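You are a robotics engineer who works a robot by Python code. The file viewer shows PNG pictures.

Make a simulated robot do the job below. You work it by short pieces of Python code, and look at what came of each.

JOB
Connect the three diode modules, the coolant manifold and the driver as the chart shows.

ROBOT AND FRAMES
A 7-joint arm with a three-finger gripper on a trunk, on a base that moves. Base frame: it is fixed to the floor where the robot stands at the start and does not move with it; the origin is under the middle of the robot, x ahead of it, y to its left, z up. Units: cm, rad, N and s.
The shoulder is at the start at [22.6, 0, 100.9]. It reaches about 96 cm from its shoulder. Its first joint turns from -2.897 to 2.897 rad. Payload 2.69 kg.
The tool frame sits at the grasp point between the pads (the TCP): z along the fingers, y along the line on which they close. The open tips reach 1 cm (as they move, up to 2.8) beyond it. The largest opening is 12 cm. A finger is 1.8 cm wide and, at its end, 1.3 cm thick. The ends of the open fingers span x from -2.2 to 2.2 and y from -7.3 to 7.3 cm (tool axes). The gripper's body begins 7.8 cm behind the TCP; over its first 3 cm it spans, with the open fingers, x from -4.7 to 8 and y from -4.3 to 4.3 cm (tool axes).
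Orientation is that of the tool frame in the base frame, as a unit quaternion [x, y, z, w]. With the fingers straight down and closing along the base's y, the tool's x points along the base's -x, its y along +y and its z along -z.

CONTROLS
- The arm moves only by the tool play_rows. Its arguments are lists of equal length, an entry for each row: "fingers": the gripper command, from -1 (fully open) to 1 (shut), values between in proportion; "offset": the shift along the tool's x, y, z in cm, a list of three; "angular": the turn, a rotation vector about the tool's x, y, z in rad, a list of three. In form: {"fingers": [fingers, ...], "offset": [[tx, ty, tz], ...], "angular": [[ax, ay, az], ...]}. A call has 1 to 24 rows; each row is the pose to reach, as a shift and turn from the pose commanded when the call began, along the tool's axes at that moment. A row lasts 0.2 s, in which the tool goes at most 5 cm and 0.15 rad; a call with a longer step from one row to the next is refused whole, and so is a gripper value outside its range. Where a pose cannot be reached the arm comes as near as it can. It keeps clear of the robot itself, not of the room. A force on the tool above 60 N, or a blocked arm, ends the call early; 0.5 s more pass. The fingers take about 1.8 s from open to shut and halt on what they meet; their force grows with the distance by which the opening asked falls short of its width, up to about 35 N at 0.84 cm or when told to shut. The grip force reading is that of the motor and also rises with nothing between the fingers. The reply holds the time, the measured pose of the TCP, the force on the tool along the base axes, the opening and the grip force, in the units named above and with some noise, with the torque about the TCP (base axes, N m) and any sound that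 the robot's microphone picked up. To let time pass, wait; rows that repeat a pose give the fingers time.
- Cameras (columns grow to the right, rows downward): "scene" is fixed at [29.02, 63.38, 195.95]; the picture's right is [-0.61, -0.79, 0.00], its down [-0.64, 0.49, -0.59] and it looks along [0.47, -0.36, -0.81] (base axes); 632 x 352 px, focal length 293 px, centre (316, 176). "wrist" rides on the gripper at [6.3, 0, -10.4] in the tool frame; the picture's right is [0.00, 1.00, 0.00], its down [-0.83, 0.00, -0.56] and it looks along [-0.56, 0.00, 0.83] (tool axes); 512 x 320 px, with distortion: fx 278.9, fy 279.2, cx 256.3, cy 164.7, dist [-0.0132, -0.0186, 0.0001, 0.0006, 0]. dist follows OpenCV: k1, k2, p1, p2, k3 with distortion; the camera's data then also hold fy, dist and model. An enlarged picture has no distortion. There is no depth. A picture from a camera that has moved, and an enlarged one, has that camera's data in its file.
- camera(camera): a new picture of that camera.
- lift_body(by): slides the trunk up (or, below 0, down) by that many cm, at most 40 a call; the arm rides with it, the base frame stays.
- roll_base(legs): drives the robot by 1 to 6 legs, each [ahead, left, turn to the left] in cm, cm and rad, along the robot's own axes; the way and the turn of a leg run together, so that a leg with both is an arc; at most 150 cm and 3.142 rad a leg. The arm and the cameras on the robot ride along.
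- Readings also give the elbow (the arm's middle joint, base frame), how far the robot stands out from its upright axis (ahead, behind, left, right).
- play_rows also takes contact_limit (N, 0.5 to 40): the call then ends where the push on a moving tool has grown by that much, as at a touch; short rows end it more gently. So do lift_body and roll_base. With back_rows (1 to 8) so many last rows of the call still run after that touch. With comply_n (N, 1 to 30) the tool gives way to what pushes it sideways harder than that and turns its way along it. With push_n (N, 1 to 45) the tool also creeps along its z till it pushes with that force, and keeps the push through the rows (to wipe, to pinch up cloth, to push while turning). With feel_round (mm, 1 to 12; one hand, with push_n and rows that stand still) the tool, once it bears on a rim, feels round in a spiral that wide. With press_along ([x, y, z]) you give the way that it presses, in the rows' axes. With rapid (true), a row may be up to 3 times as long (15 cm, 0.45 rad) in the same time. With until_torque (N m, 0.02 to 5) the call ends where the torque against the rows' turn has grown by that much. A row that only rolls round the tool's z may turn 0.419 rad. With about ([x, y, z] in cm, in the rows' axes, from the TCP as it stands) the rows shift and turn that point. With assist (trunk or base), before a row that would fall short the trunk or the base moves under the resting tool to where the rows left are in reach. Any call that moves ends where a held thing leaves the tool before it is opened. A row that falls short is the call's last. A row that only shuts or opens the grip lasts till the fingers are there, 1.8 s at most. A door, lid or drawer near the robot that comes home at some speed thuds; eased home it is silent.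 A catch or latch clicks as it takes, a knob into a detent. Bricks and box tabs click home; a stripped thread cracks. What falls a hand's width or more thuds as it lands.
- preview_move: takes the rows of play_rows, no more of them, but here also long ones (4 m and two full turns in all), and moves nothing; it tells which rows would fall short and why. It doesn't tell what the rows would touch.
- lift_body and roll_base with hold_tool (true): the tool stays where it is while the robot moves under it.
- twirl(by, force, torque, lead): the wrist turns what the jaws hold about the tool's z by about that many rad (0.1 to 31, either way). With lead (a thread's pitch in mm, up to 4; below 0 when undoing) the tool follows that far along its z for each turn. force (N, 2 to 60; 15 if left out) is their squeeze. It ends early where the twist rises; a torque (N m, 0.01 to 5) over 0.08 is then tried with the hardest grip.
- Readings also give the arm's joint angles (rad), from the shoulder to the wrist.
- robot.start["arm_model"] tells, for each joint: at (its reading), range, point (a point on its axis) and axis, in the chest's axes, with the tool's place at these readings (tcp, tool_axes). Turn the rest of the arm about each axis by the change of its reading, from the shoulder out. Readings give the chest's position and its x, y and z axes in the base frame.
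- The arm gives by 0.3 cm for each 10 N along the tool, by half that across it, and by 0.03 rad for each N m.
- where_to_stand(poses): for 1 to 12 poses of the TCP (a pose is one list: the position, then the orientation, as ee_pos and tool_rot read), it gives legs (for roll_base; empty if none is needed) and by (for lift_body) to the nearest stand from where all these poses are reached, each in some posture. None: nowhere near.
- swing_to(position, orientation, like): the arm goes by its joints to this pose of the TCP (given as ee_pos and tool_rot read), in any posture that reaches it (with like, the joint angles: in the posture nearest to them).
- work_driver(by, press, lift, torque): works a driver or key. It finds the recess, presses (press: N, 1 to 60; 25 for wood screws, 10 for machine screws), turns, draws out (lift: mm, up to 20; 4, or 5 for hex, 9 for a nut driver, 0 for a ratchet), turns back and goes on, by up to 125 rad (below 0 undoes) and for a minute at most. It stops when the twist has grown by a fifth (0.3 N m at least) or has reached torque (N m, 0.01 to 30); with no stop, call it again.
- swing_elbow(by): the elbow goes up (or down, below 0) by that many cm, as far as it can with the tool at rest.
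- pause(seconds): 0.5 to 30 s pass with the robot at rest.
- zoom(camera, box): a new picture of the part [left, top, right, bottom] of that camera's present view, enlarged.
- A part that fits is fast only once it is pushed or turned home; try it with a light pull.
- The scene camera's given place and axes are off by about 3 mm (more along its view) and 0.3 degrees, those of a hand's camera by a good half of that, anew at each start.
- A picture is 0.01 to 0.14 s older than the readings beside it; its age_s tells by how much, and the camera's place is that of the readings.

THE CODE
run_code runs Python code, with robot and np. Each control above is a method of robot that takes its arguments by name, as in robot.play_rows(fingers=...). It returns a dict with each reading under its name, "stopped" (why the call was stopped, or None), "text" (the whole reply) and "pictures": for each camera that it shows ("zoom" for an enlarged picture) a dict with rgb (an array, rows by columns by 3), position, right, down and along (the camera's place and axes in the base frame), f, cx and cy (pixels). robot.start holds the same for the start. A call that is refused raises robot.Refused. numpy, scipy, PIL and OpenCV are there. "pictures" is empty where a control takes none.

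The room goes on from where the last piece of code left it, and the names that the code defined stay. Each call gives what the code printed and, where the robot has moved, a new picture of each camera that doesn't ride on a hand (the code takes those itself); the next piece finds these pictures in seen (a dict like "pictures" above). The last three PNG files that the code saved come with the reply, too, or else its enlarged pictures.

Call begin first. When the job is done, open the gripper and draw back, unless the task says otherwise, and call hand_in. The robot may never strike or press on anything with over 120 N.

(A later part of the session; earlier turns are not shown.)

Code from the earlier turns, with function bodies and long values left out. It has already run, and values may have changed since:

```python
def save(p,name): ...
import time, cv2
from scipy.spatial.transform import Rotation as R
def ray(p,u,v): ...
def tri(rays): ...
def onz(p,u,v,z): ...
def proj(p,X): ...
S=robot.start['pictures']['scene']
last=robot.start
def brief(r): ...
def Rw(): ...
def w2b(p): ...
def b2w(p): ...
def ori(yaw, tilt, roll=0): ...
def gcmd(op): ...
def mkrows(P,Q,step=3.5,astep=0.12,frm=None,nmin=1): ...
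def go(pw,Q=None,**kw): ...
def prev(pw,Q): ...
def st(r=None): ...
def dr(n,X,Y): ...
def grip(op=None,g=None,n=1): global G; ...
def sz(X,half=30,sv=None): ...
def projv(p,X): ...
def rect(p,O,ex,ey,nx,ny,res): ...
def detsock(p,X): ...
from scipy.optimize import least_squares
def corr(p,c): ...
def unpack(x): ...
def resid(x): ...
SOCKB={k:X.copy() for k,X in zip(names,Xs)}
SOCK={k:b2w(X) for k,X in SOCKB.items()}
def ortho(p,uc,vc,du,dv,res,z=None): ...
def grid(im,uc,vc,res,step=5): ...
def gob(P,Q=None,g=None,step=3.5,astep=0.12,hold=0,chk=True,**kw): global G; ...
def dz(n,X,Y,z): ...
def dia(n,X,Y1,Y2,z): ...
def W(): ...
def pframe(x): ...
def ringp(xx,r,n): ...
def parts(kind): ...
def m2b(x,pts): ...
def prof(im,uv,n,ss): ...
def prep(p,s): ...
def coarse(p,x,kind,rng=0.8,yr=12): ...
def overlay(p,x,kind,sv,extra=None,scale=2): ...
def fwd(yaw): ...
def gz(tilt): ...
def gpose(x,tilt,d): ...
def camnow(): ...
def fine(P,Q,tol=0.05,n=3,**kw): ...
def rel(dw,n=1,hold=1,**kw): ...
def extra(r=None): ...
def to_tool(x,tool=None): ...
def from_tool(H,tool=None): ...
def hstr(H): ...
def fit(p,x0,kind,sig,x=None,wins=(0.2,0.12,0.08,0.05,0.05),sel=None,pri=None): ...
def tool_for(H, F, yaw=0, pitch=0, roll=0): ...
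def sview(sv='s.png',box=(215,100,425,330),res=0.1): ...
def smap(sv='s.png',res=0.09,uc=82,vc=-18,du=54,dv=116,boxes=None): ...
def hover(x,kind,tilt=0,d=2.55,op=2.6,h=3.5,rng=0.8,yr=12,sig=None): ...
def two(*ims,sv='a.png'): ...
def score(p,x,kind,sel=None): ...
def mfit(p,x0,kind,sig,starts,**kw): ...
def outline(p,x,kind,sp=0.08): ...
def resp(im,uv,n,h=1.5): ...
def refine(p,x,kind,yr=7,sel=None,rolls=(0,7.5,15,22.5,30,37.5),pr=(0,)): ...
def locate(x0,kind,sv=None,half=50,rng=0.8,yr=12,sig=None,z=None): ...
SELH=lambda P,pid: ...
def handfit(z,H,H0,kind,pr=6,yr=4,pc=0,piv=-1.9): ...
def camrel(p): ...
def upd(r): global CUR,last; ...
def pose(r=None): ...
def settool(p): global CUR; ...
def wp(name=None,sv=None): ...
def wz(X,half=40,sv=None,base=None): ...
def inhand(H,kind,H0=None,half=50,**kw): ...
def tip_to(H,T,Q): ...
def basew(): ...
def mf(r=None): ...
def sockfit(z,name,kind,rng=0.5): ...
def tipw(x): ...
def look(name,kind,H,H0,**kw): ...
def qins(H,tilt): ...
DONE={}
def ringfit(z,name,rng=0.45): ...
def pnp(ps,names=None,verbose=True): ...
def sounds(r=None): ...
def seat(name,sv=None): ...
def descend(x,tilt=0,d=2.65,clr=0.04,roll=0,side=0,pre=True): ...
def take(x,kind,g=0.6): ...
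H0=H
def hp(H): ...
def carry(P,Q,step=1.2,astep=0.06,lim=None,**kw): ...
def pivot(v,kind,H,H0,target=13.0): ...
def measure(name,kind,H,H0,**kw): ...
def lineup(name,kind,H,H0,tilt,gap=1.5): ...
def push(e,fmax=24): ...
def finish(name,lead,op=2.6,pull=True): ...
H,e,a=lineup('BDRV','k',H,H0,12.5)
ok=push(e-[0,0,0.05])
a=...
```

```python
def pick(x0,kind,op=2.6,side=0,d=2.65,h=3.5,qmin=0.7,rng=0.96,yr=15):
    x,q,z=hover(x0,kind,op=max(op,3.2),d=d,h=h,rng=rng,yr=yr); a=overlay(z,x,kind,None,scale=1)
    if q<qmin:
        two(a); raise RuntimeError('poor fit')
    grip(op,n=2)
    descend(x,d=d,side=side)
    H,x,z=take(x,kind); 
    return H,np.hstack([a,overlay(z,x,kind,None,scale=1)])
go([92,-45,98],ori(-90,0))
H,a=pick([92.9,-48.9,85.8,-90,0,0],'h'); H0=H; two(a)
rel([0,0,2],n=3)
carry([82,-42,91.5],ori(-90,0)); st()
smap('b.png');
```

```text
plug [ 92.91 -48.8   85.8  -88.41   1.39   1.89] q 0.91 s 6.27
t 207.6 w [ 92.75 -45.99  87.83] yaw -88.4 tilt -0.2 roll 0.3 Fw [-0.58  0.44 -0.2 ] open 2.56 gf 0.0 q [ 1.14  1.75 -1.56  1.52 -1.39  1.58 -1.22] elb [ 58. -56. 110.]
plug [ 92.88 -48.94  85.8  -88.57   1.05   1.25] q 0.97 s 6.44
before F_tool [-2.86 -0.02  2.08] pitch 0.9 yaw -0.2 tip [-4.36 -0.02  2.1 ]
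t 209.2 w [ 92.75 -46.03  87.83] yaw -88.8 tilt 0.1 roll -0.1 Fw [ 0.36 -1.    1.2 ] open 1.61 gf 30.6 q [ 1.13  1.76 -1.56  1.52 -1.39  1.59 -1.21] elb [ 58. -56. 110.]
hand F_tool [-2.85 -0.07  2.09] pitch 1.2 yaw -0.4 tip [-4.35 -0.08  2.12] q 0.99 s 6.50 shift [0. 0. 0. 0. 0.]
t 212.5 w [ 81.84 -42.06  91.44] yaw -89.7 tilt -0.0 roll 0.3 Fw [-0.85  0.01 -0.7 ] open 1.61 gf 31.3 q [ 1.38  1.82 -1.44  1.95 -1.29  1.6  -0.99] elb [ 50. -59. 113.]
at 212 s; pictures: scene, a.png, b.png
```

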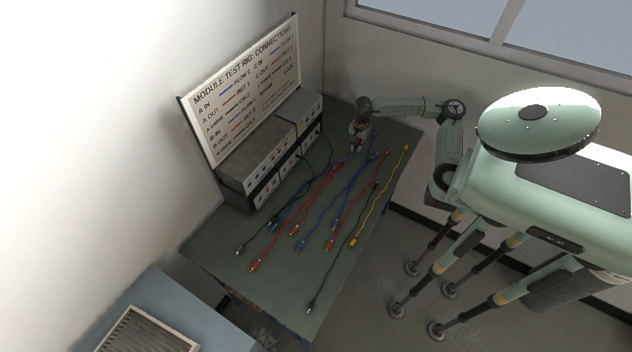

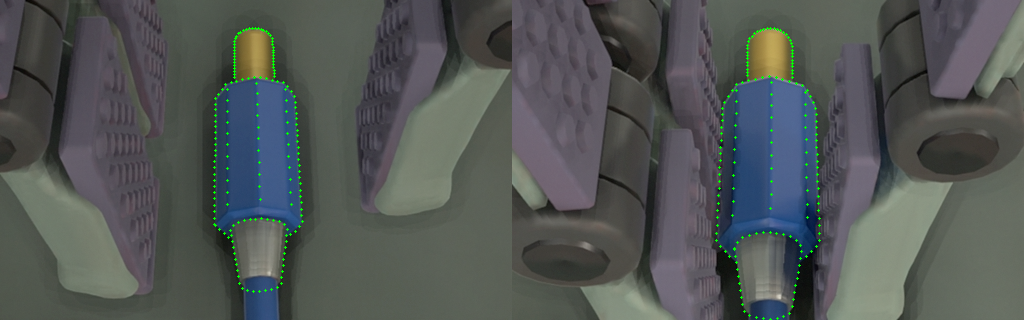

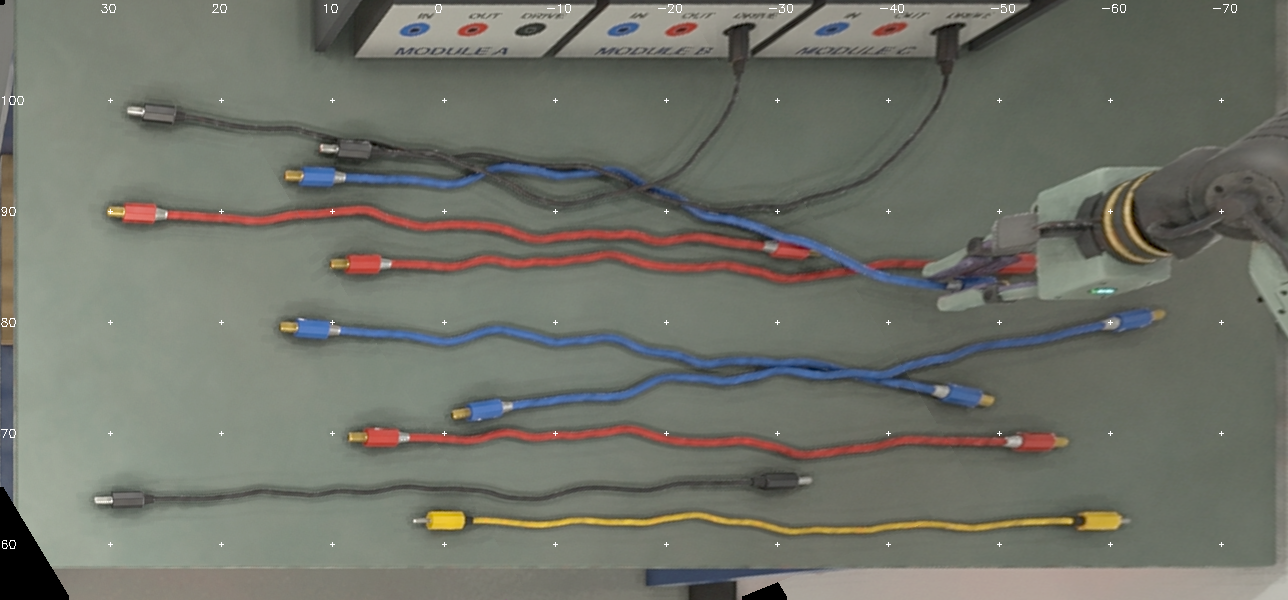

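```python
def pivot(v,kind,H,H0,target=13.0):
    Q=ori(0,13)
    carry(tip_to(H,[102.6,v,98.3],Q),Q,hold=1)
    H,x,z=inhand(H,kind,H0,pr=3,yr=4)
    go(tip_to(H,[105.1,v,98.35],Q),Q,step=0.4,contact_limit=4)
    for i in range(9):
        need=target+3-hp(H); dz=float(np.clip(need/57.3*3.5+0.03,0.12,0.35))
        rel([0,0,dz],n=2,hold=3); f=mf()
        z=wz(m2b(from_tool(H),np.array([-1.0,0,0])),50); H,x=quiet(handfit,z,H,H0,kind,pr=4,pc=3,yr=1)
        print('   F',f,'tip',tipw(x),'p %.1f'%hp(H))
        if f[2]<-9 or hp(H)>target+2.3 or tipw(x)[2]>99.3: break
    a=overlay(z,x,kind,None,scale=1)
    rel([0,0,-0.4],n=2); rel([-2.5,0,-0.3],n=3)
    H,x,z=inhand(H,kind,H0,pr=4,pc=-3,yr=1)
    return H,np.hstack([a[:,128:384],overlay(z,x,kind,None,scale=1)[:,128:384]])
import io,contextlib
def quiet(f,*a,**k):
    with contextlib.redirect_stdout(io.StringIO()): return f(*a,**k)
carry([85,-36,94],ori(-55,5)); H,x,z=inhand(H,'h',H0)
carry([93,-31,98],ori(-10,13)); st()
H,a=pivot(-31.1,'h',H,H0)
H,e,b=lineup('CIN','h',H,H0,float(np.clip(hp(H)-0.7,11.5,15))); two(a,b)
```

```text
hand F_tool [-2.84 -0.08  2.12] pitch 1.9 yaw -0.7 tip [-4.34 -0.1   2.17] q 0.97 s 6.13 shift [0. 0. 1. 0. 0.]
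t 218.4 w [ 93.02 -31.01  98.05] yaw -10.4 tilt 12.8 roll 0.1 Fw [-0.39  0.37  0.2 ] open 1.61 gf 30.3 q [ 1.02  1.84 -1.34  1.77 -1.44  1.61 -2.17] elb [ 61. -53. 114.]
hand F_tool [-2.85 -0.1   2.09] pitch 1.1 yaw -1.0 tip [-4.35 -0.12  2.12] q 0.99 s 6.49 shift [ 0.  0. -1.  0.  0.]
   F [ 0.12  0.16 -0.28] tip [105.24 -31.09  98.61] p 1.9
   F [ 0.57 -1.28 -2.62] tip [105.22 -31.1   98.86] p 2.1
   F [-1.4   0.13 -3.91] tip [105.24 -30.87  99.  ] p 8.9
   F [-0.74  0.19 -3.27] tip [105.15 -31.05  98.87] p 15.1
   F [-1.1   0.12 -3.73] tip [105.1  -31.03  98.73] p 18.5
hand F_tool [-2.73 -0.12  2.5 ] pitch 13.7 yaw -1.7 tip [-4.18 -0.17  2.86] q 0.96 s 6.36 shift [ 0.06  0.   -5.    0.    0.  ]
hand F_tool [-2.72 -0.14  2.51] pitch 13.8 yaw -1.8 tip [-4.17 -0.19  2.87] q 0.89 s 6.50 shift [ 0.   -0.02  1.    0.    0.  ]
pnp ['BOUT', 'CIN', 'CIN'] cam shift [ 0.07 -0.02  0.06] sd [0.01 0.01 0.01] rms 0.25
  sock d [-0.   -0.01  0.04] sq 12.0 err [-1.83  0.17 -0.04] yaw -0.3 pitch 0.6
hand F_tool [-2.73 -0.12  2.5 ] pitch 13.6 yaw -1.7 tip [-4.18 -0.17  2.85] q 0.95 s 6.68 shift [0.   0.02 0.   0.   0.  ]
pnp ['BOUT', 'CIN', 'CIN'] cam shift [0.11 0.07 0.06] sd [0.01 0.01 0.01] rms 0.26
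  sock d [0.   0.   0.04] sq 10.7 err [-0.62 -0.01  0.01] yaw -0.2 pitch 0.3
t 232.7 w [ 98.58 -31.21  91.7 ] yaw 1.4 tilt 13.4 roll 0.0 Fw [ 1.08  0.01 -0.1 ] open 1.61 gf 30.6 q [ 0.93  1.74 -1.44  1.62 -1.54  1.51 -2.46] elb [ 64. -52. 110.]
at 233 s; pictures: scene, a.png
```

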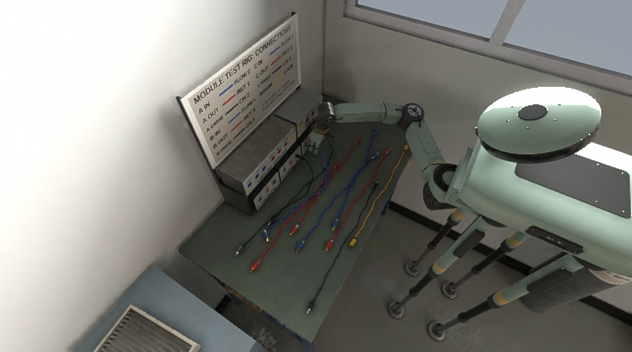

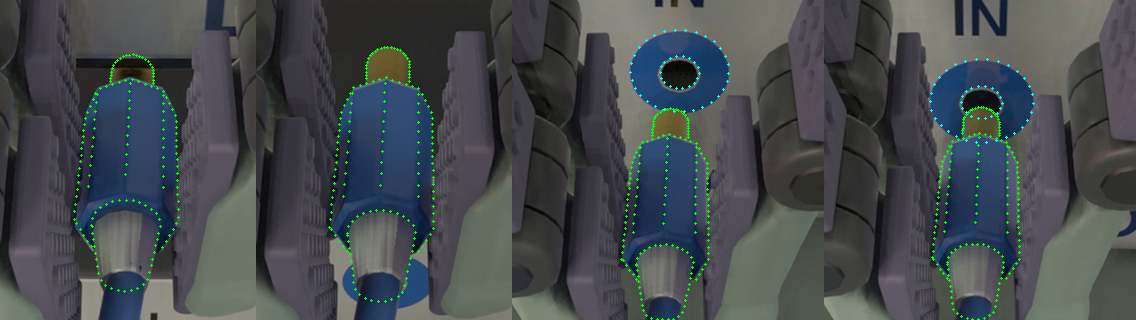

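```python
ok=push(e-[0,0,0.1])
if ok:
    a=finish('CIN','B1'); two(a)
    go([88,-46,104],ori(-50,5)); smap('b.png')
else: wz(SOCKB['CIN'],50,'a.png')
```

```text
depth 0.02 [-0.54  0.46 -0.3 ] []
  depth 0.30 [-3.15  0.39 -0.42] []
  depth 0.52 [-3.85  0.63 -0.44] []
  depth 0.83 [-7.22  0.98 -0.46] []
  depth 0.94 [-12.57   1.27  -0.17] []
  depth 1.13 [-16.2    0.43  -0.49] []
  depth 1.45 [-11.57   1.25  -0.61] ['heard: snap']
  home [100.7  -31.11  91.92] [-14.49   0.55  -0.59] []
  pull [-0.04 -0.01 -0.05] [ 2.11  1.7  -0.8 ] []
seat CIN gap 0.05 [ 0.28  0.57 -1.88] q 0.88
at 251 s; pictures: scene, a.png, b.png
```

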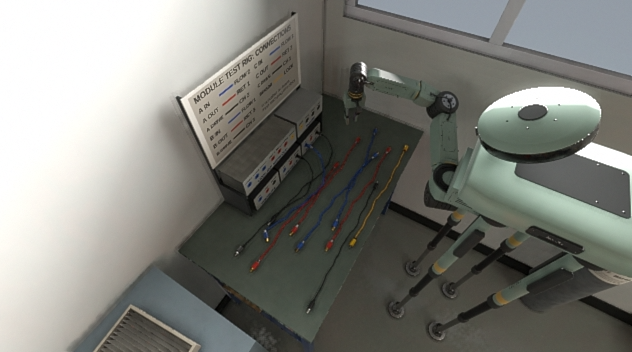

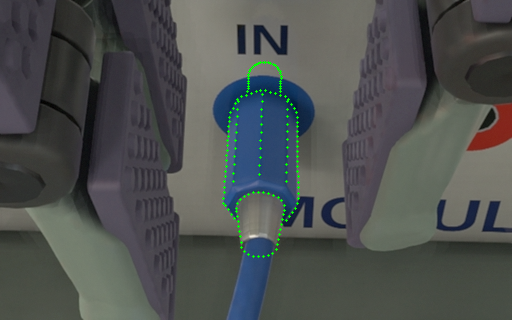

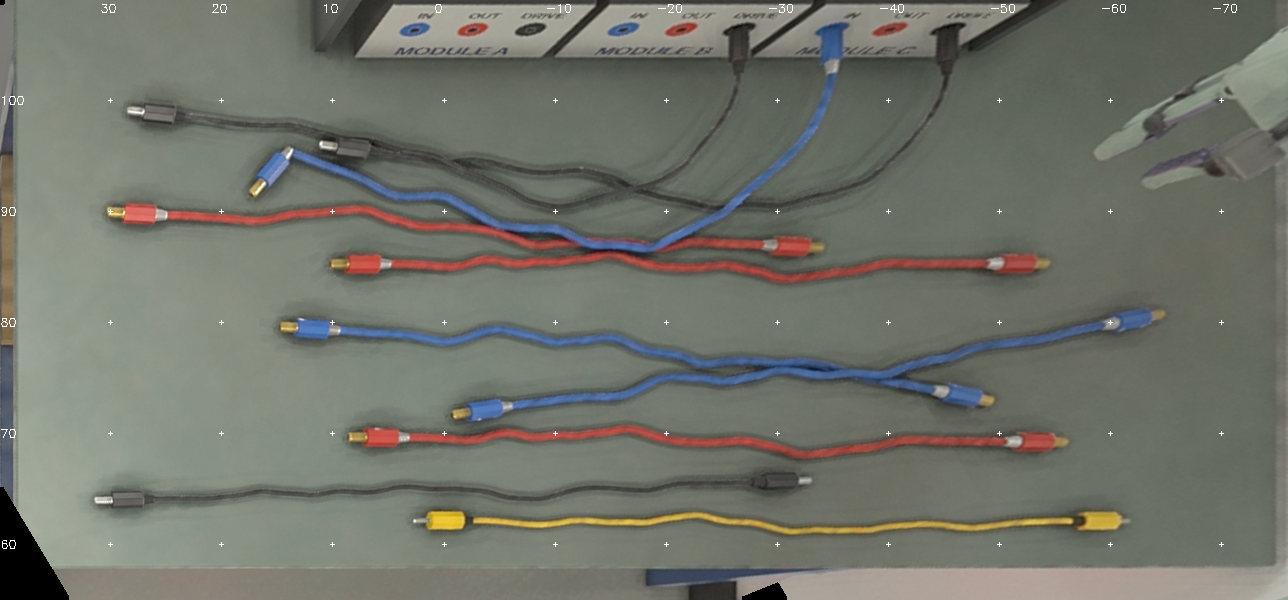

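```python
go([87,-30,97],ori(-90,0),g=gcmd(3.2))
x,q,z=hover([86.8,-32.3,85.8,-92,0,0],'h',op=3.2,d=2.6,rng=1.2); a=overlay(z,x,'h',None,scale=1)
def topview(x,sv=None,size=14,res=0.035):
    b=wp(); c=np.array(x[:3])-2.6*fwd(x[3])
    im=rect(b,w2b([c[0],c[1],85.5]),w2b(fwd(x[3]-90)),-w2b(fwd(x[3])),int(size/res),320,res)
    im=np.ascontiguousarray(np.clip(255*(im/255.)**0.75,0,255).astype(np.uint8)); cx=int(size/res)//2
    for y0,y1,x0,x1 in ((1.15,2.45,-2.2,2.2),(-2.45,-1.15,-0.9,0.9)):
        cv2.rectangle(im,(int(cx-y0/res),int(160-x0/res)),(int(cx-y1/res),int(160-x1/res)),(255,255,0),1)
    return im
go(gpose(x,0,2.6)+[0,0,7]+0*fwd(x[3]),ori(x[3],0),g=gcmd(8),hold=4)
two(a,topview(x))
```

```text
plug [ 86.59 -31.81  85.8  -92.88   0.84   0.86] q 0.93 s 6.40
at 255 s; pictures: scene, a.png
```

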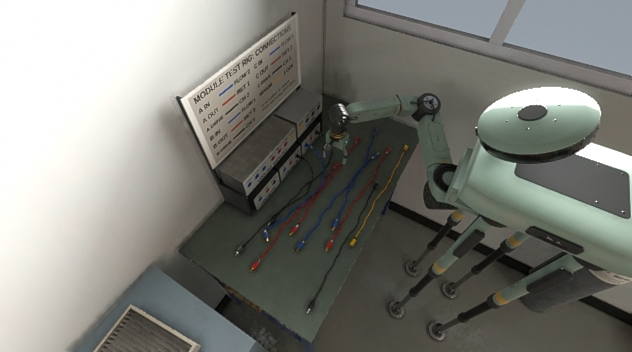

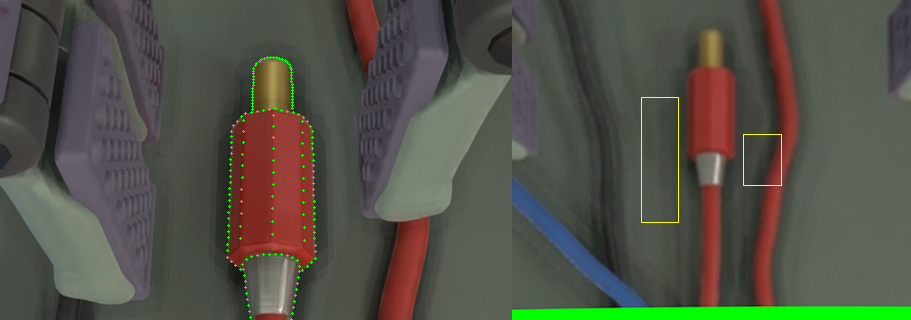

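```python
def descend(x,tilt=0,d=2.6,clr=0.04,roll=0,side=0,ahead=0,pre=True):
    P=gpose(x,tilt,d); Q=ori(x[3],tilt,roll); s=side*fwd(x[3]+90)+ahead*fwd(x[3])
    if pre:
        go(P+s+[0,0,1.9],Q,step=0.8,astep=0.08,hold=2); wp()
    go(P+s+[0,0,0.3],Q,step=0.3,contact_limit=4); wp()
    go(P+s+[0,0,clr+(0.06 if side or ahead else 0)],Q,step=0.2,hold=2,chk=False)
    if side or ahead: wp(); go(P+[0,0,clr],Q,step=0.2,hold=2,chk=False)
    st(); return P
def take(x,kind,g=0.6,d=2.6):
    for i in range(2):
        z=wz(m2b(x,np.array([-1.0,0,0])),50); x,q,z=quiet(locate,x,kind,z=z,rng=0.32,yr=3)
        H=to_tool(x); print('before',hstr(H),'q %.2f'%q)
        if abs(H[0][0]+d)<0.13 or i: break
        rel(-(H[0][0]+d)*fwd(x[3]),n=2,hold=2)
    H=(H[0]*[1,0,1]+[0,-0.07,0],H[1])
    grip(g,n=4); st()
    return inhand(H,kind,pr=1,yr=4)
grip(2.2,n=5)
descend(x,side=0.2,ahead=1.2)
H,x,z=take(x,'h'); H0=H; two(overlay(z,x,'h',None,scale=1))
```

```text
t 263.5 w [ 86.76 -29.16  87.83] yaw -93.0 tilt 0.1 roll -0.1 Fw [ 0.33 -1.63  2.4 ] open 2.19 gf 0.0 q [ 1.05  1.83 -1.55  1.91 -1.31  1.51 -0.67] elb [ 61. -54. 113.]
before F_tool [-2.44  0.02  2.01] pitch 1.4 yaw 0.1 tip [-3.94  0.02  2.04] q 0.96
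before F_tool [-2.6  -0.    2.02] pitch 1.4 yaw 0.1 tip [-4.1  -0.    2.06] q 0.97
t 266.2 w [ 86.77 -28.8   87.7 ] yaw -93.0 tilt 0.1 roll -0.1 Fw [ 1.27 -0.6   1.2 ] open 1.6 gf 30.0 q [ 1.04  1.83 -1.55  1.91 -1.31  1.5  -0.66] elb [ 61. -54. 113.]
hand F_tool [-2.74 -0.07  2.01] pitch 1.0 yaw -0.3 tip [-4.24 -0.08  2.03] q 0.98 s 6.50 shift [-0.12  0.    0.    0.    0.  ]
at 266 s; pictures: scene, a.png
```

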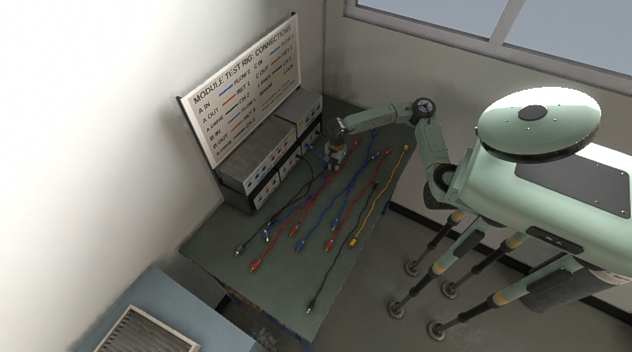

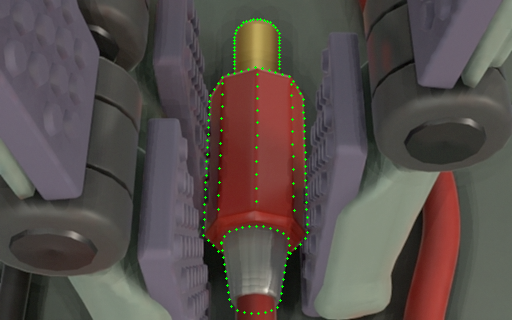

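```python
rel([0,0,2.5],n=3)
carry([87,-34,94],ori(-55,5)); H,x,z=inhand(H,'h',H0)
carry([93,-36,98],ori(-10,13)); st()
H,a=pivot(-36.1,'h',H,H0)
H,e,b=lineup('COUT','h',H,H0,float(np.clip(hp(H)-0.7,11.5,15))); two(a,b)
```

```text
hand F_tool [-2.73 -0.07  2.04] pitch 1.8 yaw -0.7 tip [-4.23 -0.09  2.08] q 0.90 s 6.31 shift [0. 0. 1. 0. 0.]
t 273.0 w [ 93.1  -35.97  98.  ] yaw -10.0 tilt 13.0 roll -0.0 Fw [-0.06  0.13 -0.2 ] open 1.6 gf 29.3 q [ 1.1   1.82 -1.33  1.75 -1.45  1.61 -2.29] elb [ 59. -55. 113.]
hand F_tool [-2.74 -0.09  2.01] pitch 1.1 yaw -1.0 tip [-4.24 -0.12  2.04] q 0.98 s 6.61 shift [ 0.   -0.02 -1.    0.    0.  ]
   F [-0.09 -0.05 -0.31] tip [105.34 -36.14  98.53] p 4.1
   F [-0.5   0.24 -3.23] tip [105.27 -36.23  98.77] p 4.5
   F [-1.32  0.55 -3.49] tip [105.36 -36.19  98.67] p 11.0
   F [-1.22  0.3  -3.16] tip [105.37 -36.14  98.79] p 17.4
hand F_tool [-2.66 -0.13  2.37] pitch 12.0 yaw -1.9 tip [-4.13 -0.18  2.68] q 0.96 s 6.58 shift [ 0.06  0.   -6.    0.    0.  ]
hand F_tool [-2.66 -0.14  2.37] pitch 12.0 yaw -2.1 tip [-4.12 -0.19  2.68] q 0.83 s 6.65 shift [ 0.   -0.02  0.    0.    0.  ]
pnp ['COUT', 'COUT'] cam shift [ 0.02 -0.01  0.1 ] sd [0.08 0.03 0.07] rms 0.22
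  sock d [0.   0.01 0.06] sq 11.7 err [-1.72 -0.04  0.06] yaw 0.0 pitch 0.6
hand F_tool [-2.66 -0.13  2.37] pitch 11.9 yaw -1.8 tip [-4.13 -0.18  2.67] q 0.93 s 6.83 shift [0. 0. 0. 0. 0.]
pnp ['COUT', 'COUT'] cam shift [0.01 0.03 0.06] sd [0.08 0.03 0.07] rms 0.25
  sock d [0.   0.01 0.06] sq 11.1 err [-0.74 -0.    0.09] yaw 0.3 pitch 0.4
t 285.5 w [ 98.73 -36.04  91.78] yaw 2.1 tilt 11.4 roll -0.2 Fw [ 0.45 -0.5   0.2 ] open 1.6 gf 28.9 q [ 0.98  1.73 -1.44  1.56 -1.52  1.53 -2.59] elb [ 62. -53. 110.]
at 286 s; pictures: scene, a.png
```

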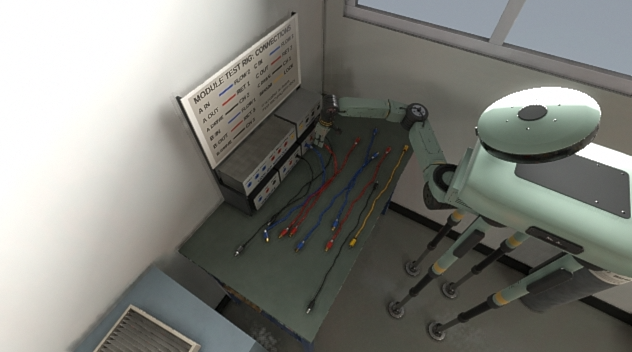

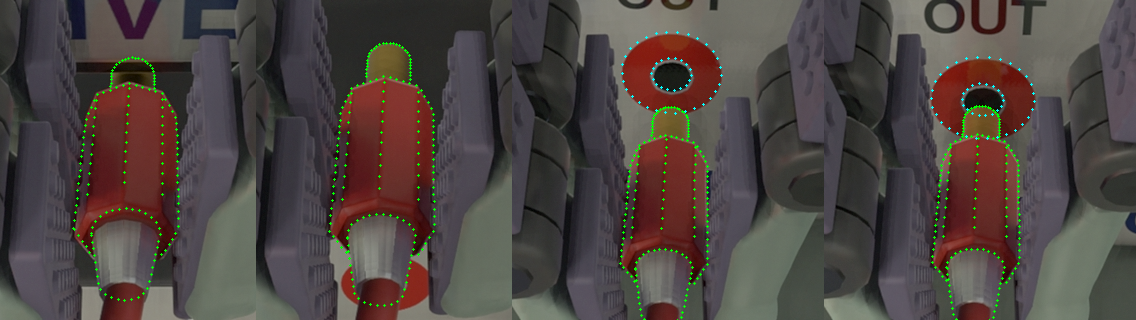

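```python
ok=push(e-[0,0,0.08])
if ok:
    a=finish('COUT','R1',op=2.4); 
    go([96,-41,96],ori(0,13),g=gcmd(3)); b=seat('CDRV'); two(a,b)
    go([88,-46,104],ori(-50,5)); smap('b.png')
else: wz(SOCKB['COUT'],50,'a.png')
```

```text
depth -0.13 [-0.48 -0.2   0.29] []
  depth 0.32 [-3.88 -0.21  1.77] []
  depth 0.70 [-3.67 -0.82  1.51] []
  depth 0.75 [-6.67 -0.74  1.74] []
  depth 0.93 [-12.47  -0.65   1.6 ] []
  depth 0.95 [-15.59  -0.04   1.19] []
  depth 1.27 [-12.17  -0.7    1.22] ['heard: snap']
  home [100.8  -36.12  91.72] [-15.81  -0.44   1.83] []
  pull [-0.04  0.01 -0.06] [ 3.44 -0.57  1.61] []
seat COUT gap 0.11 [-0.    0.42 -3.39] q 0.92
seat CDRV gap 0.05 [-0.01 -0.51  1.75] q 0.95
at 305 s; pictures: scene, a.png, b.png
```

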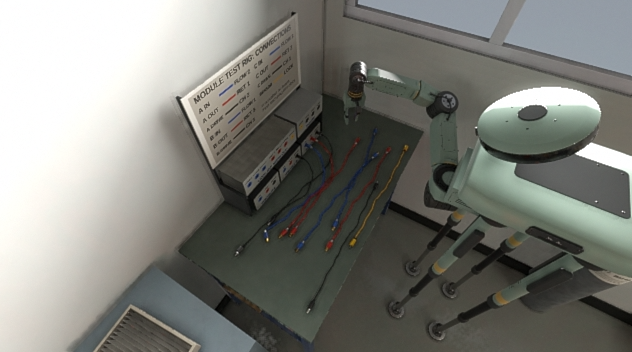

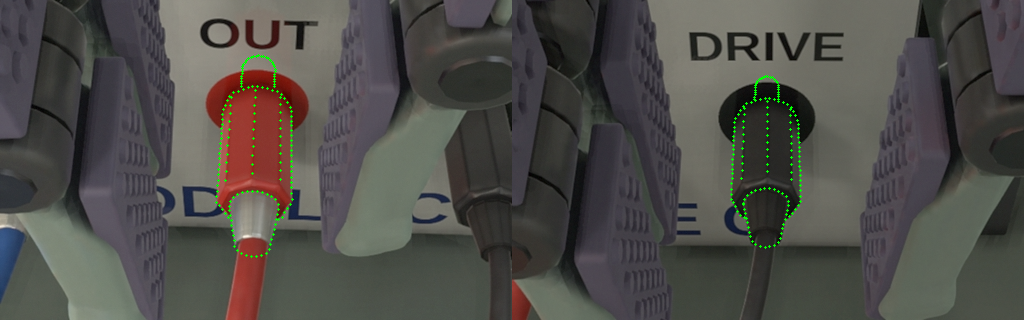

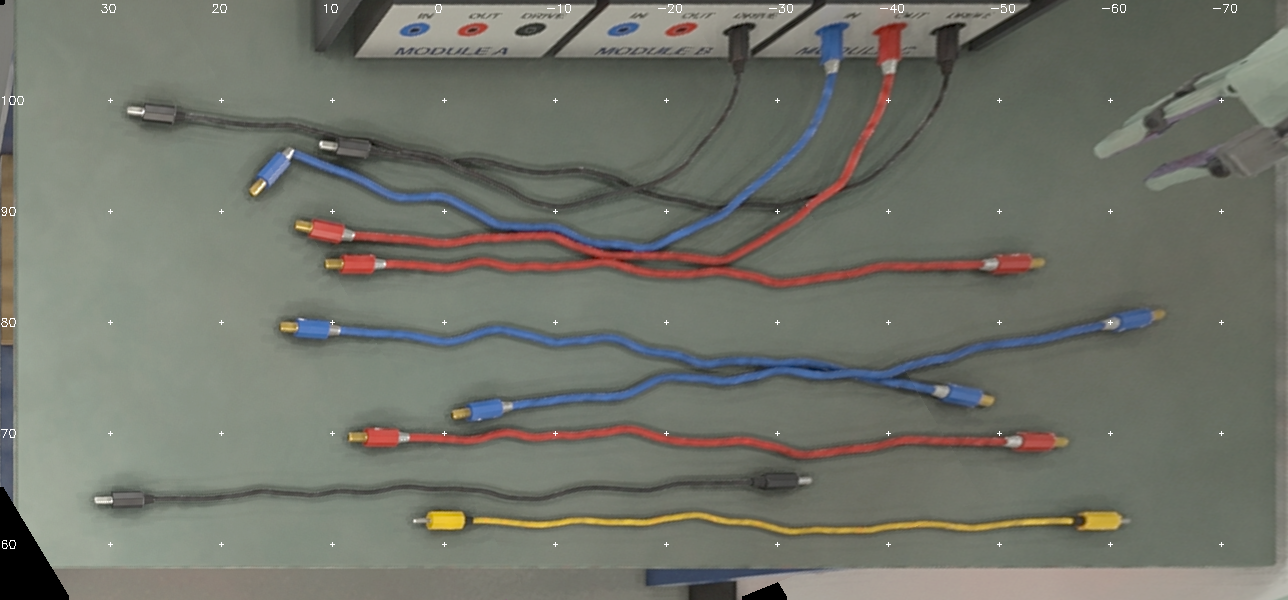

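```python
def base_to(u,v,hold=False,yaw=0.0):
    (bu,bv),h=basew(); d=np.array([u-bu,v-bv]); c,s=np.cos(h),np.sin(h)
    r=upd(robot.roll_base(legs=[[float(c*d[0]+s*d[1]),float(-s*d[0]+c*d[1]),float(yaw-h) if abs(yaw-h)>0.02 else 0.0]],hold_tool=hold))
    if r['stopped']: print('STOP',r['stopped']); raise RuntimeError('base')
    print('base',basew()); return r
go([84,-40,102],ori(-90,0),g=gcmd(3.2))
base_to(20,-3); st()
go([85,0,100],ori(-180,0)); st()
go([92,22,97],ori(-270,0)); st()
x,q,z=hover([98.8,26.6,85.8,86,0,0],'k',op=3.2,d=2.6,rng=1.44); st(); two(overlay(z,x,'k',None,scale=1))
```

```text
base (array([20.1 , -2.91]), 0.0010000000000000009)
t 309.1 w [ 86.57 -17.4  101.84] yaw -89.9 tilt 0.0 roll -0.3 Fw [ 0.73 -0.61 -0.1 ] open 3.2 gf 0.1 q [ 1.29  2.   -1.34  1.76 -1.1   1.7  -1.02] elb [ 55. -33. 119.]
t 312.5 w [ 85.03   0.26 100.06] yaw -179.9 tilt 0.1 roll -0.0 Fw [-0.45  0.5   0.1 ] open 3.2 gf 0.0 q [ 0.98  1.98 -1.31  1.92 -1.1   1.66  1.01] elb [ 63. -28. 119.]
t 315.8 w [92.17 21.83 96.92] yaw 89.7 tilt -0.1 roll 0.2 Fw [-0.33 -0.3  -1.  ] open 3.2 gf 0.0 q [ 0.31  1.96 -1.55  1.47 -1.19  1.63  2.75] elb [ 75. -10. 117.]
plug [98.96 27.32 85.8  84.09  0.42 20.55] q 0.87 s 5.88
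t 317.4 w [98.54 24.   91.38] yaw 86.0 tilt -0.1 roll -0.5 Fw [-0.38 -0.71  0.5 ] open 3.2 gf 0.0 q [ 0.17  1.86 -1.67  1.22 -1.28  1.58  2.68] elb [ 77.  -5. 113.]
at 317 s; pictures: scene, a.png
```

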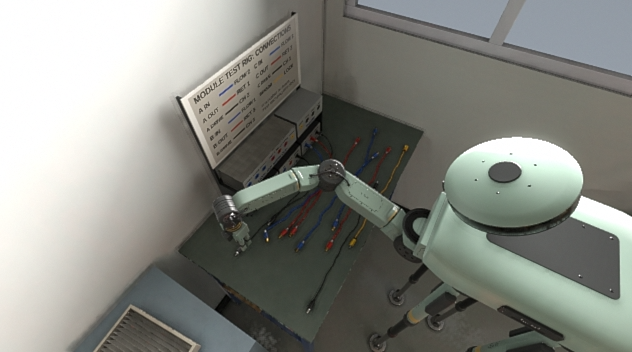

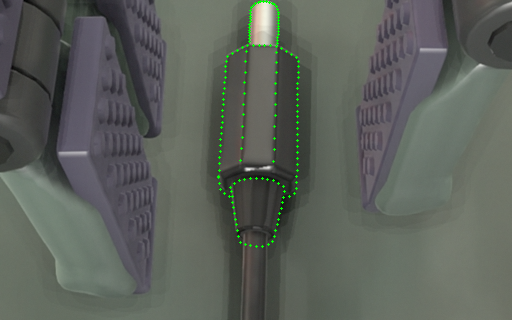

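```python
def wts(*poses):
    return robot.where_to_stand(poses=[list(map(float,np.r_[w2b(p),q.as_quat()])) for p,q in poses])
for n in ('CH3','CH1','RET2','FLOW1'):
    r=wts((SOCK[n]+[-2.6,0,2.05],ori(0,0)),(SOCK[n]+[-7,0,2.05],ori(0,0))); print(n,r['text'][:300])
AM=robot.start['arm_model']
def fk(q):
    Rt=np.eye(3); t=np.zeros(3); pts=[]
    for i in range(7):
        a=np.array(AM['axis'][i]); p=np.array(AM['point'][i]); pts.append(Rt@p+t)
        Ri=R.from_rotvec(a/np.linalg.norm(a)*(q[i]-AM['at'][i])).as_matrix()
        t=t+Rt@(p-Ri@p); Rt=Rt@Ri
    return Rt@np.array(AM['tcp'])+t,Rt@np.array(AM['tool_axes']).T,pts
LO,HI=np.array(AM['range']).T
def ik(pw,Q,base,seed,cz=103.4):
    ch=np.array([base[0]+12.55,base[1],cz]); Pt=np.array(pw)-ch; Mt=Rw().T@Q.as_matrix(); seed=np.array(seed,float)
    def f(q):
        p,M,_=fk(q); return np.r_[p-Pt,30*R.from_matrix(M.T@Mt).as_rotvec(),0.05*(q-seed)]
    s=least_squares(f,np.clip(seed,LO+0.03,HI-0.03),bounds=(LO+0.02,HI-0.02)); p,M,pts=fk(s.x)
    return s.x,np.linalg.norm(s.fun[:6]),pts[3]+ch
print(fk(last['joint angles'])[0]+b2w(last['chest position']),W())
for b in [(17,-26),(21,-30),(23,-34)]:
    print(b,ik(SOCK['CH3']+[-2.6,0,2.05],ori(0,0),b,[1,1.9,-1.2,1.4,-1.3,1.8,-2.6]))
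```

```text
CH3 legs: [[15.0, -15.0, 0.0]]
by: 0.0
CH1 legs: [[15.0, -7.5, 0.0]]
by: 0.0
RET2 legs: [[7.5, -7.5, 0.0]]
by: 0.0
FLOW1 legs: [[7.5, 7.5, 0.0]]
by: 0.0
[98.52 23.99 91.41] [98.54 23.93 91.34]
(17, -26) (array([ 0.67,  1.88, -1.28,  0.78, -1.55,  1.99, -2.98]), np.float64(0.24287780294711792), array([ 68.23, -44.62, 115.21]))
(21, -30) (array([ 0.81,  1.92, -1.33,  1.1 , -1.35,  1.93, -2.77]), np.float64(0.00010835996810829127), array([ 69.1, -52. , 116.5]))
(23, -34) (array([ 0.83,  1.92, -1.3 ,  1.25, -1.3 ,  1.92, -2.63]), np.float64(5.585997162980594e-05), array([ 70.58, -56.46, 116.73]))
at 317 s; pictures: scene
```

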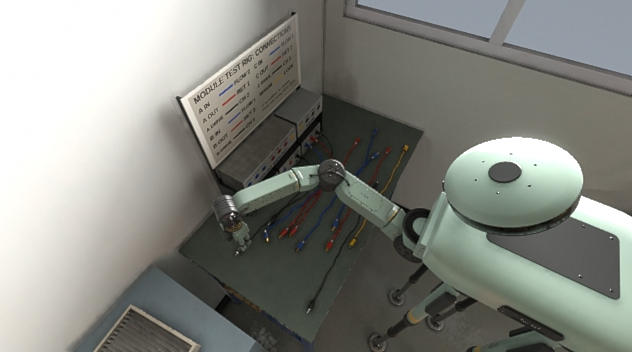

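```python
for uv in [(345,15),(490,55),(620,92)]:
    o,d=ray(S,*uv); o=b2w(o); d=b2w(d); print('sill',o+d*(-78-o[1])/d[1])
grip(2.6,n=2)
descend(x,tilt=2)
H,x,z=take(x,'k'); H0=H; a=overlay(z,x,'k',None,scale=1)
rel([0,0,2.5],n=3)
carry([89,17,96],ori(130,2),step=1.5,astep=0.08); carry([79,1,99],ori(175,2),step=1.5,astep=0.08); st()
H,x,z=inhand(H,'k',H0); two(a,overlay(z,x,'k',None,scale=1))
base_to(20,-24,hold=True); st()
smap('b.png');
```

```text
sill [110.67 -78.   130.97]
sill [ 46.39 -78.   131.19]
sill [  2.67 -78.   130.97]
t 321.9 w [98.73 24.78 87.92] yaw 83.9 tilt 1.9 roll 0.3 Fw [0.66 0.6  3.8 ] open 2.59 gf 0.1 q [ 0.17  1.8  -1.67  1.22 -1.3   1.53  2.72] elb [ 78.  -6. 111.]
before F_tool [-2.47  0.05  2.12] pitch 2.6 yaw 0.4 tip [-3.96  0.06  2.19] q 0.75
before F_tool [-2.48  0.02  2.11] pitch 2.8 yaw 0.4 tip [-3.98  0.04  2.19] q 0.78
t 324.4 w [98.69 24.73 87.79] yaw 83.9 tilt 2.0 roll 0.4 Fw [-0.76 -0.03  2.9 ] open 1.47 gf 26.5 q [ 0.17  1.8  -1.67  1.23 -1.3   1.53  2.72] elb [ 78.  -6. 111.]
hand F_tool [-2.58 -0.08  2.11] pitch 2.6 yaw -0.8 tip [-4.08 -0.1   2.18] q 0.87 s 6.10 shift [-0.09  0.02  0.   -1.    0.  ]
t 331.1 w [78.8   1.18 98.94] yaw 175.0 tilt 1.7 roll -0.1 Fw [0.22 0.02 0.4 ] open 1.47 gf 27.1 q [ 1.01  1.84 -1.17  2.1  -1.1   1.76  1.28] elb [ 63. -30. 114.]
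hand F_tool [-2.63 -0.1   2.16] pitch 4.1 yaw -1.1 tip [-4.13 -0.13  2.26] q 0.88 s 6.46 shift [-0.06 -0.02  2.    0.    0.  ]
base (array([ 19.61, -24.  ]), -0.0010000000000000009)
t 335.8 w [78.96  1.07 98.93] yaw 174.8 tilt 1.7 roll -0.0 Fw [ 0.21 -0.29 -0.4 ] open 1.47 gf 26.4 q [ 0.43  1.99 -1.37  1.86 -1.08  1.63  1.58] elb [ 73. -34. 119.]
at 336 s; pictures: scene, a.png, b.png
```

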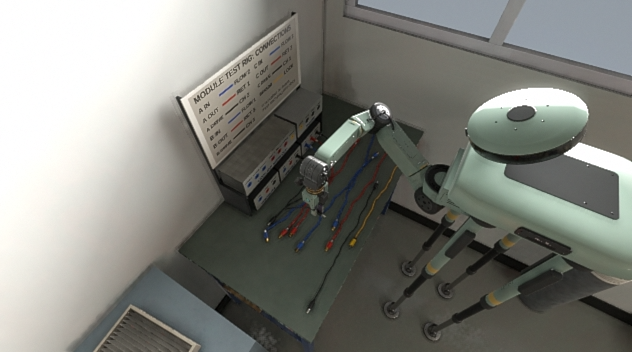

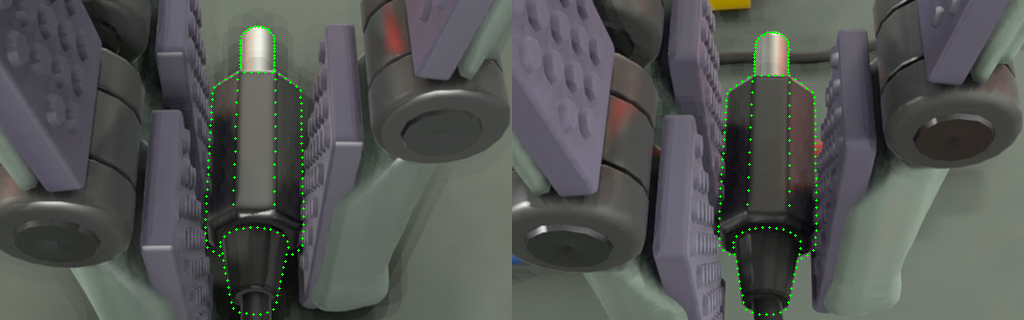

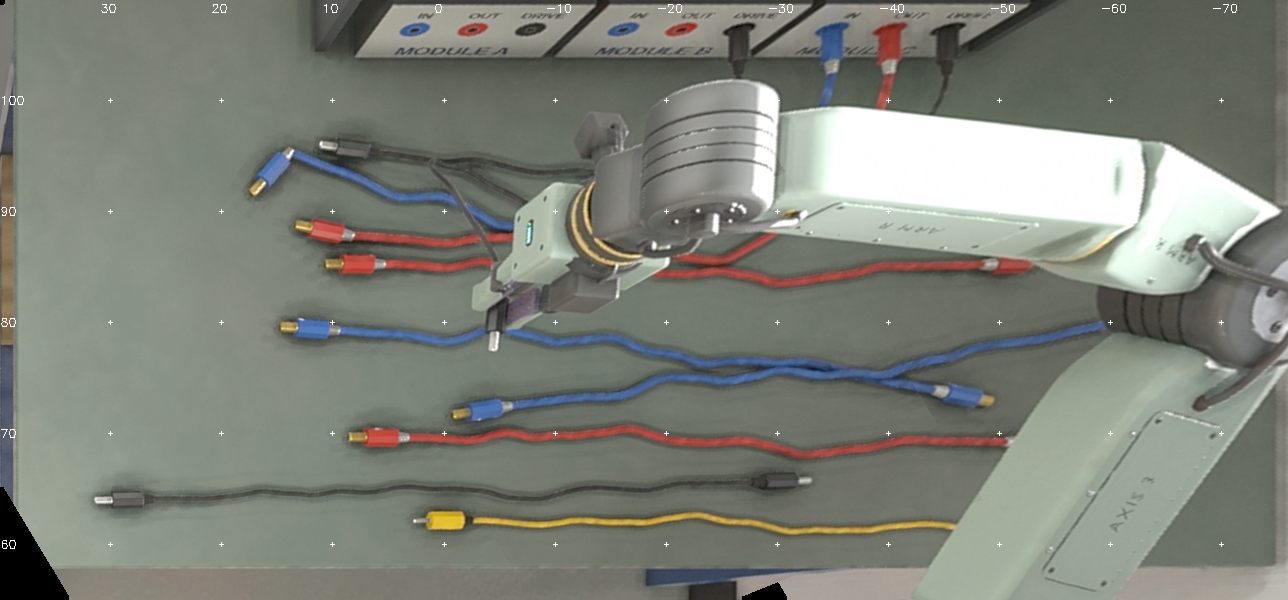

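```python
def path(wps,tilt=2,step=1.5,astep=0.08):
    for u,v,z_,yaw in wps:
        carry([u,v,z_],ori(yaw,tilt),step=step,astep=astep)
        print('  at',W().round(0),'yaw',yaw,'F',b2w(last['contact_force']).round(1),'q',np.array(last['joint angles']).round(1),'elb',b2w(last['elbow']).round(0),sounds())
path([(68,-12,100,195),(70,-32,100,240),(82,-44,103,310)])
base_to(23,-32,hold=True); st()
path([(93,-44,106,355)])
H,x,z=inhand(H,'k',H0)
sz(w2b([90,-33,95]),45,'b.png');
```

```text
at [ 68. -12. 100.] yaw 195 F [-0.6 -0.4 -0.4] q [ 0.8  1.8 -1.   2.3 -1.   1.8  1.4] elb [ 68. -47. 115.] []
  at [ 70. -32. 100.] yaw 240 F [-0.1 -0.4 -0.1] q [ 1.5  1.9 -1.   2.3 -1.   1.8 -0.1] elb [ 47. -58. 115.] []
  at [ 82. -44. 103.] yaw 310 F [-0.1  0.9  0. ] q [ 1.4  1.9 -1.2  1.8 -1.2  1.8 -1.8] elb [ 50. -57. 116.] []
base (array([ 23.08, -32.27]), 0.0020000000000000018)
t 347.9 w [ 82.08 -43.78 103.05] yaw -49.8 tilt 1.6 roll -0.1 Fw [ 0.26  0.11 -1.3 ] open 1.47 gf 26.4 q [ 1.43  1.95 -1.14  2.02 -1.07  1.77 -1.55] elb [ 54. -64. 118.]
  at [ 93. -44. 106.] yaw 355 F [ 0.5  0.1 -0.3] q [ 1.1  1.9 -1.2  1.6 -1.2  1.9 -2.4] elb [ 63. -61. 116.] []
hand F_tool [-2.64 -0.13  2.14] pitch 3.6 yaw -2.1 tip [-4.14 -0.19  2.24] q 0.90 s 6.46 shift [ 0.   -0.02  0.   -1.    0.  ]
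at 351 s; pictures: scene, b.png
```

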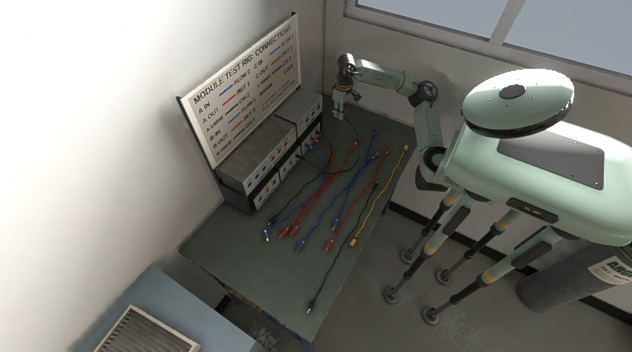

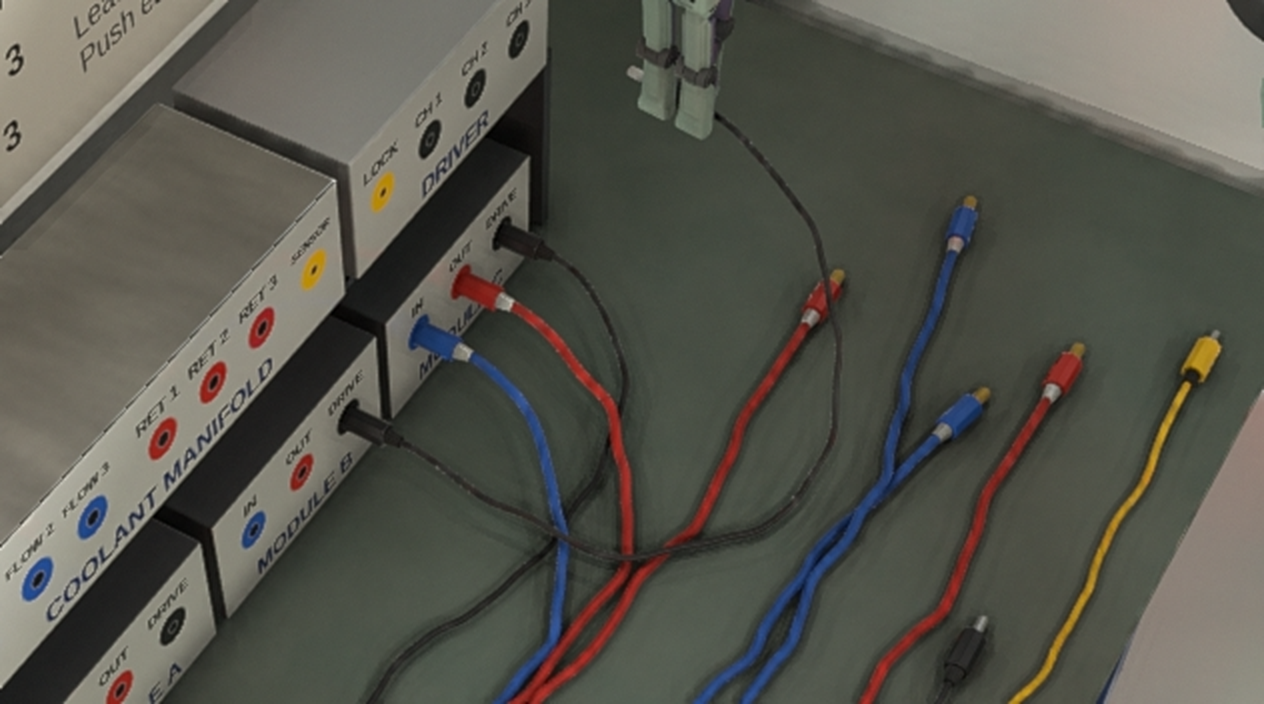

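```python
print('cyl',b2w(onz(S,540,292,0)),'feet',[b2w(onz(S,*uv,2)).round(0) for uv in [(411,257),(445,277),(392,296),(431,316)]],last['stands out'])
H,e,b=lineup('CH3','k',H,H0,2.5); two(b)
```

```text
cyl [-46.74 -69.74   0.  ] feet [array([ 33., -48.,   2.]), array([  9., -47.,   2.]), array([ 34., -18.,   2.]), array([  9., -19.,   2.])] [74.4, 30.6, 30.6, 35.8]
hand F_tool [-2.62 -0.13  2.17] pitch 4.5 yaw -2.2 tip [-4.12 -0.19  2.29] q 0.84 s 5.78 shift [0. 0. 1. 0. 0.]
pnp ['LOCK', 'CH1', 'CH3', 'BOUT', 'CH3'] cam shift [-0.   -0.02  0.05] sd [0.01 0.01 0.01] rms 0.39
  sock d [ 0.   -0.02 -0.05] sq 12.0 err [-1.5   0.05  0.06] yaw -0.2 pitch 1.8
hand F_tool [-2.62 -0.13  2.15] pitch 3.9 yaw -2.0 tip [-4.12 -0.18  2.25] q 0.89 s 6.65 shift [0. 0. 0. 0. 0.]
pnp ['LOCK', 'CH1', 'CH3', 'BOUT', 'CH3'] cam shift [0.04 0.09 0.02] sd [0.01 0.01 0.01] rms 0.41
  sock d [ 0.   -0.01 -0.05] sq 11.6 err [-0.71 -0.01  0.07] yaw -0.1 pitch 1.2
t 353.1 w [ 98.93 -42.98 106.53] yaw 1.9 tilt 2.7 roll -0.1 Fw [-0.61 -0.19 -0.7 ] open 1.47 gf 26.7 q [ 0.95  1.9  -1.23  1.4  -1.31  1.9  -2.63] elb [ 68. -58. 116.]
at 353 s; pictures: scene, a.png
```

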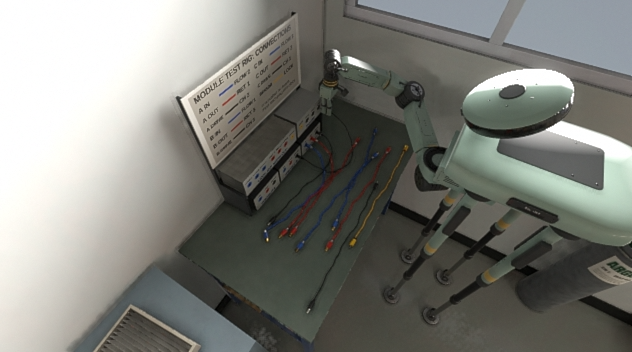

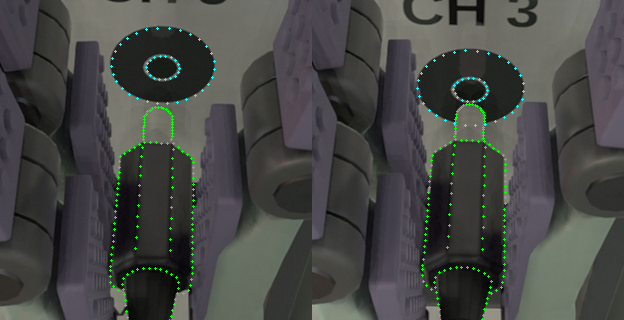

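```python
def finish(name,lead,op=2.5,pull=True):
    r=rel([0.15,0,0],n=2,hold=3); print('  home',W(),mf(),sounds()); w0=W()
    for i in range(7):
        r=rel([-0.15,0,0],n=1,hold=3)
        if mf()[0]>(1.5 if pull else -2): break
    print('  pull',W()-w0,mf(),sounds())
    grip(op,n=4); 
    if sounds(): print(sounds())
    DONE[name]=lead
    if SOCK[name][2]<95:
        rel([-0.5,0,1.6],n=3); rel([-2.2,0,3],n=3)
    else:
        p=W(); go(p+[-0.6,0,1.7],ori(0,6),step=0.6); go(p+[-2.5,0,3.5],ori(0,12),step=1,hold=1)
    return seat(name)
ok=push(e-[0,0,0.08])
if ok:
    a=finish('CH3','K1'); two(a); st()
else: wz(SOCKB['CH3'],50,'a.png')
```

```text
depth -0.06 [-1.96 -0.35  0.87] []
  depth 0.27 [-2.56 -0.34  1.53] []
  depth 0.58 [-2.81 -1.14  1.62] []
  depth 0.73 [-5.38 -0.29  1.32] []
  depth 0.88 [-10.43  -0.4    1.03] []
  depth 1.14 [-9.16  0.5   0.38] ['heard: snap']
  home [101.09 -43.19 106.62] [-10.26   0.63   0.42] []
  pull [-0.03  0.   -0.04] [2.44 0.07 2.16] []
seat CH3 gap 0.14 [ 0.2  -0.26 24.43] q 0.90
t 367.9 w [ 98.64 -42.93 110.06] yaw -0.1 tilt 12.3 roll -0.1 Fw [-0.78  0.2  -1.2 ] open 2.43 gf 0.0 q [ 1.03  1.93 -1.15  1.5  -1.34  1.82 -2.56] elb [ 65. -59. 117.]
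at 368 s; pictures: scene, a.png
```

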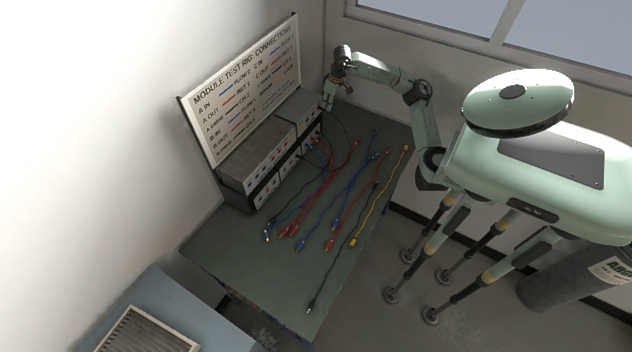

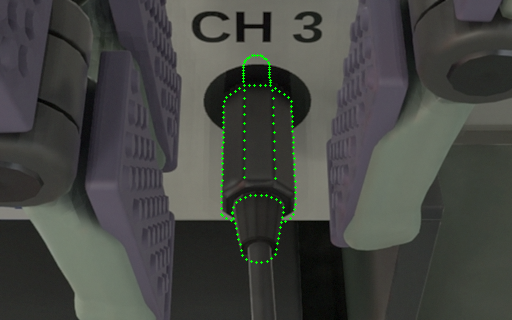

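```python
go([90,-40,113],ori(0,22)); go([80,-25,108],ori(-20,15)); st()
base_to(20,-8); st()
go([72,-10,106],ori(-100,10)); st(); wp(None,'a.png')
go([66,-35,106],ori(-100,10)); st()
smap('b.png');
```

```text
t 370.7 w [ 79.76 -24.93 108.01] yaw -20.4 tilt 15.2 roll -0.3 Fw [ 0.03 -0.76  0.4 ] open 2.43 gf 0.0 q [ 1.    2.07 -0.95  2.14 -1.07  1.78 -1.47] elb [ 64. -57. 122.]
base (array([20.16, -7.18]), 0.0030000000000000027)
t 373.3 w [ 76.92  -0.37 107.92] yaw -20.2 tilt 14.8 roll -0.2 Fw [ 0.17  0.15 -0.5 ] open 2.43 gf 0.0 q [ 1.01  2.07 -0.95  2.14 -1.07  1.78 -1.48] elb [ 61. -32. 122.]
t 376.1 w [ 71.95 -10.05 106.04] yaw -100.0 tilt 9.5 roll 0.1 Fw [ 0.22  0.02 -0.1 ] open 2.43 gf 0.0 q [ 1.28  2.05 -0.97  2.18 -0.89  1.88 -0.3 ] elb [ 54. -36. 122.]
t 378.2 w [ 66.07 -34.88 106.03] yaw -100.0 tilt 9.8 roll -0.2 Fw [0.61 0.19 0.4 ] open 2.43 gf 0.1 q [ 1.92  1.92 -0.99  2.08 -1.13  1.94 -1.1 ] elb [ 34. -40. 118.]
at 378 s; pictures: scene, a.png, b.png
```

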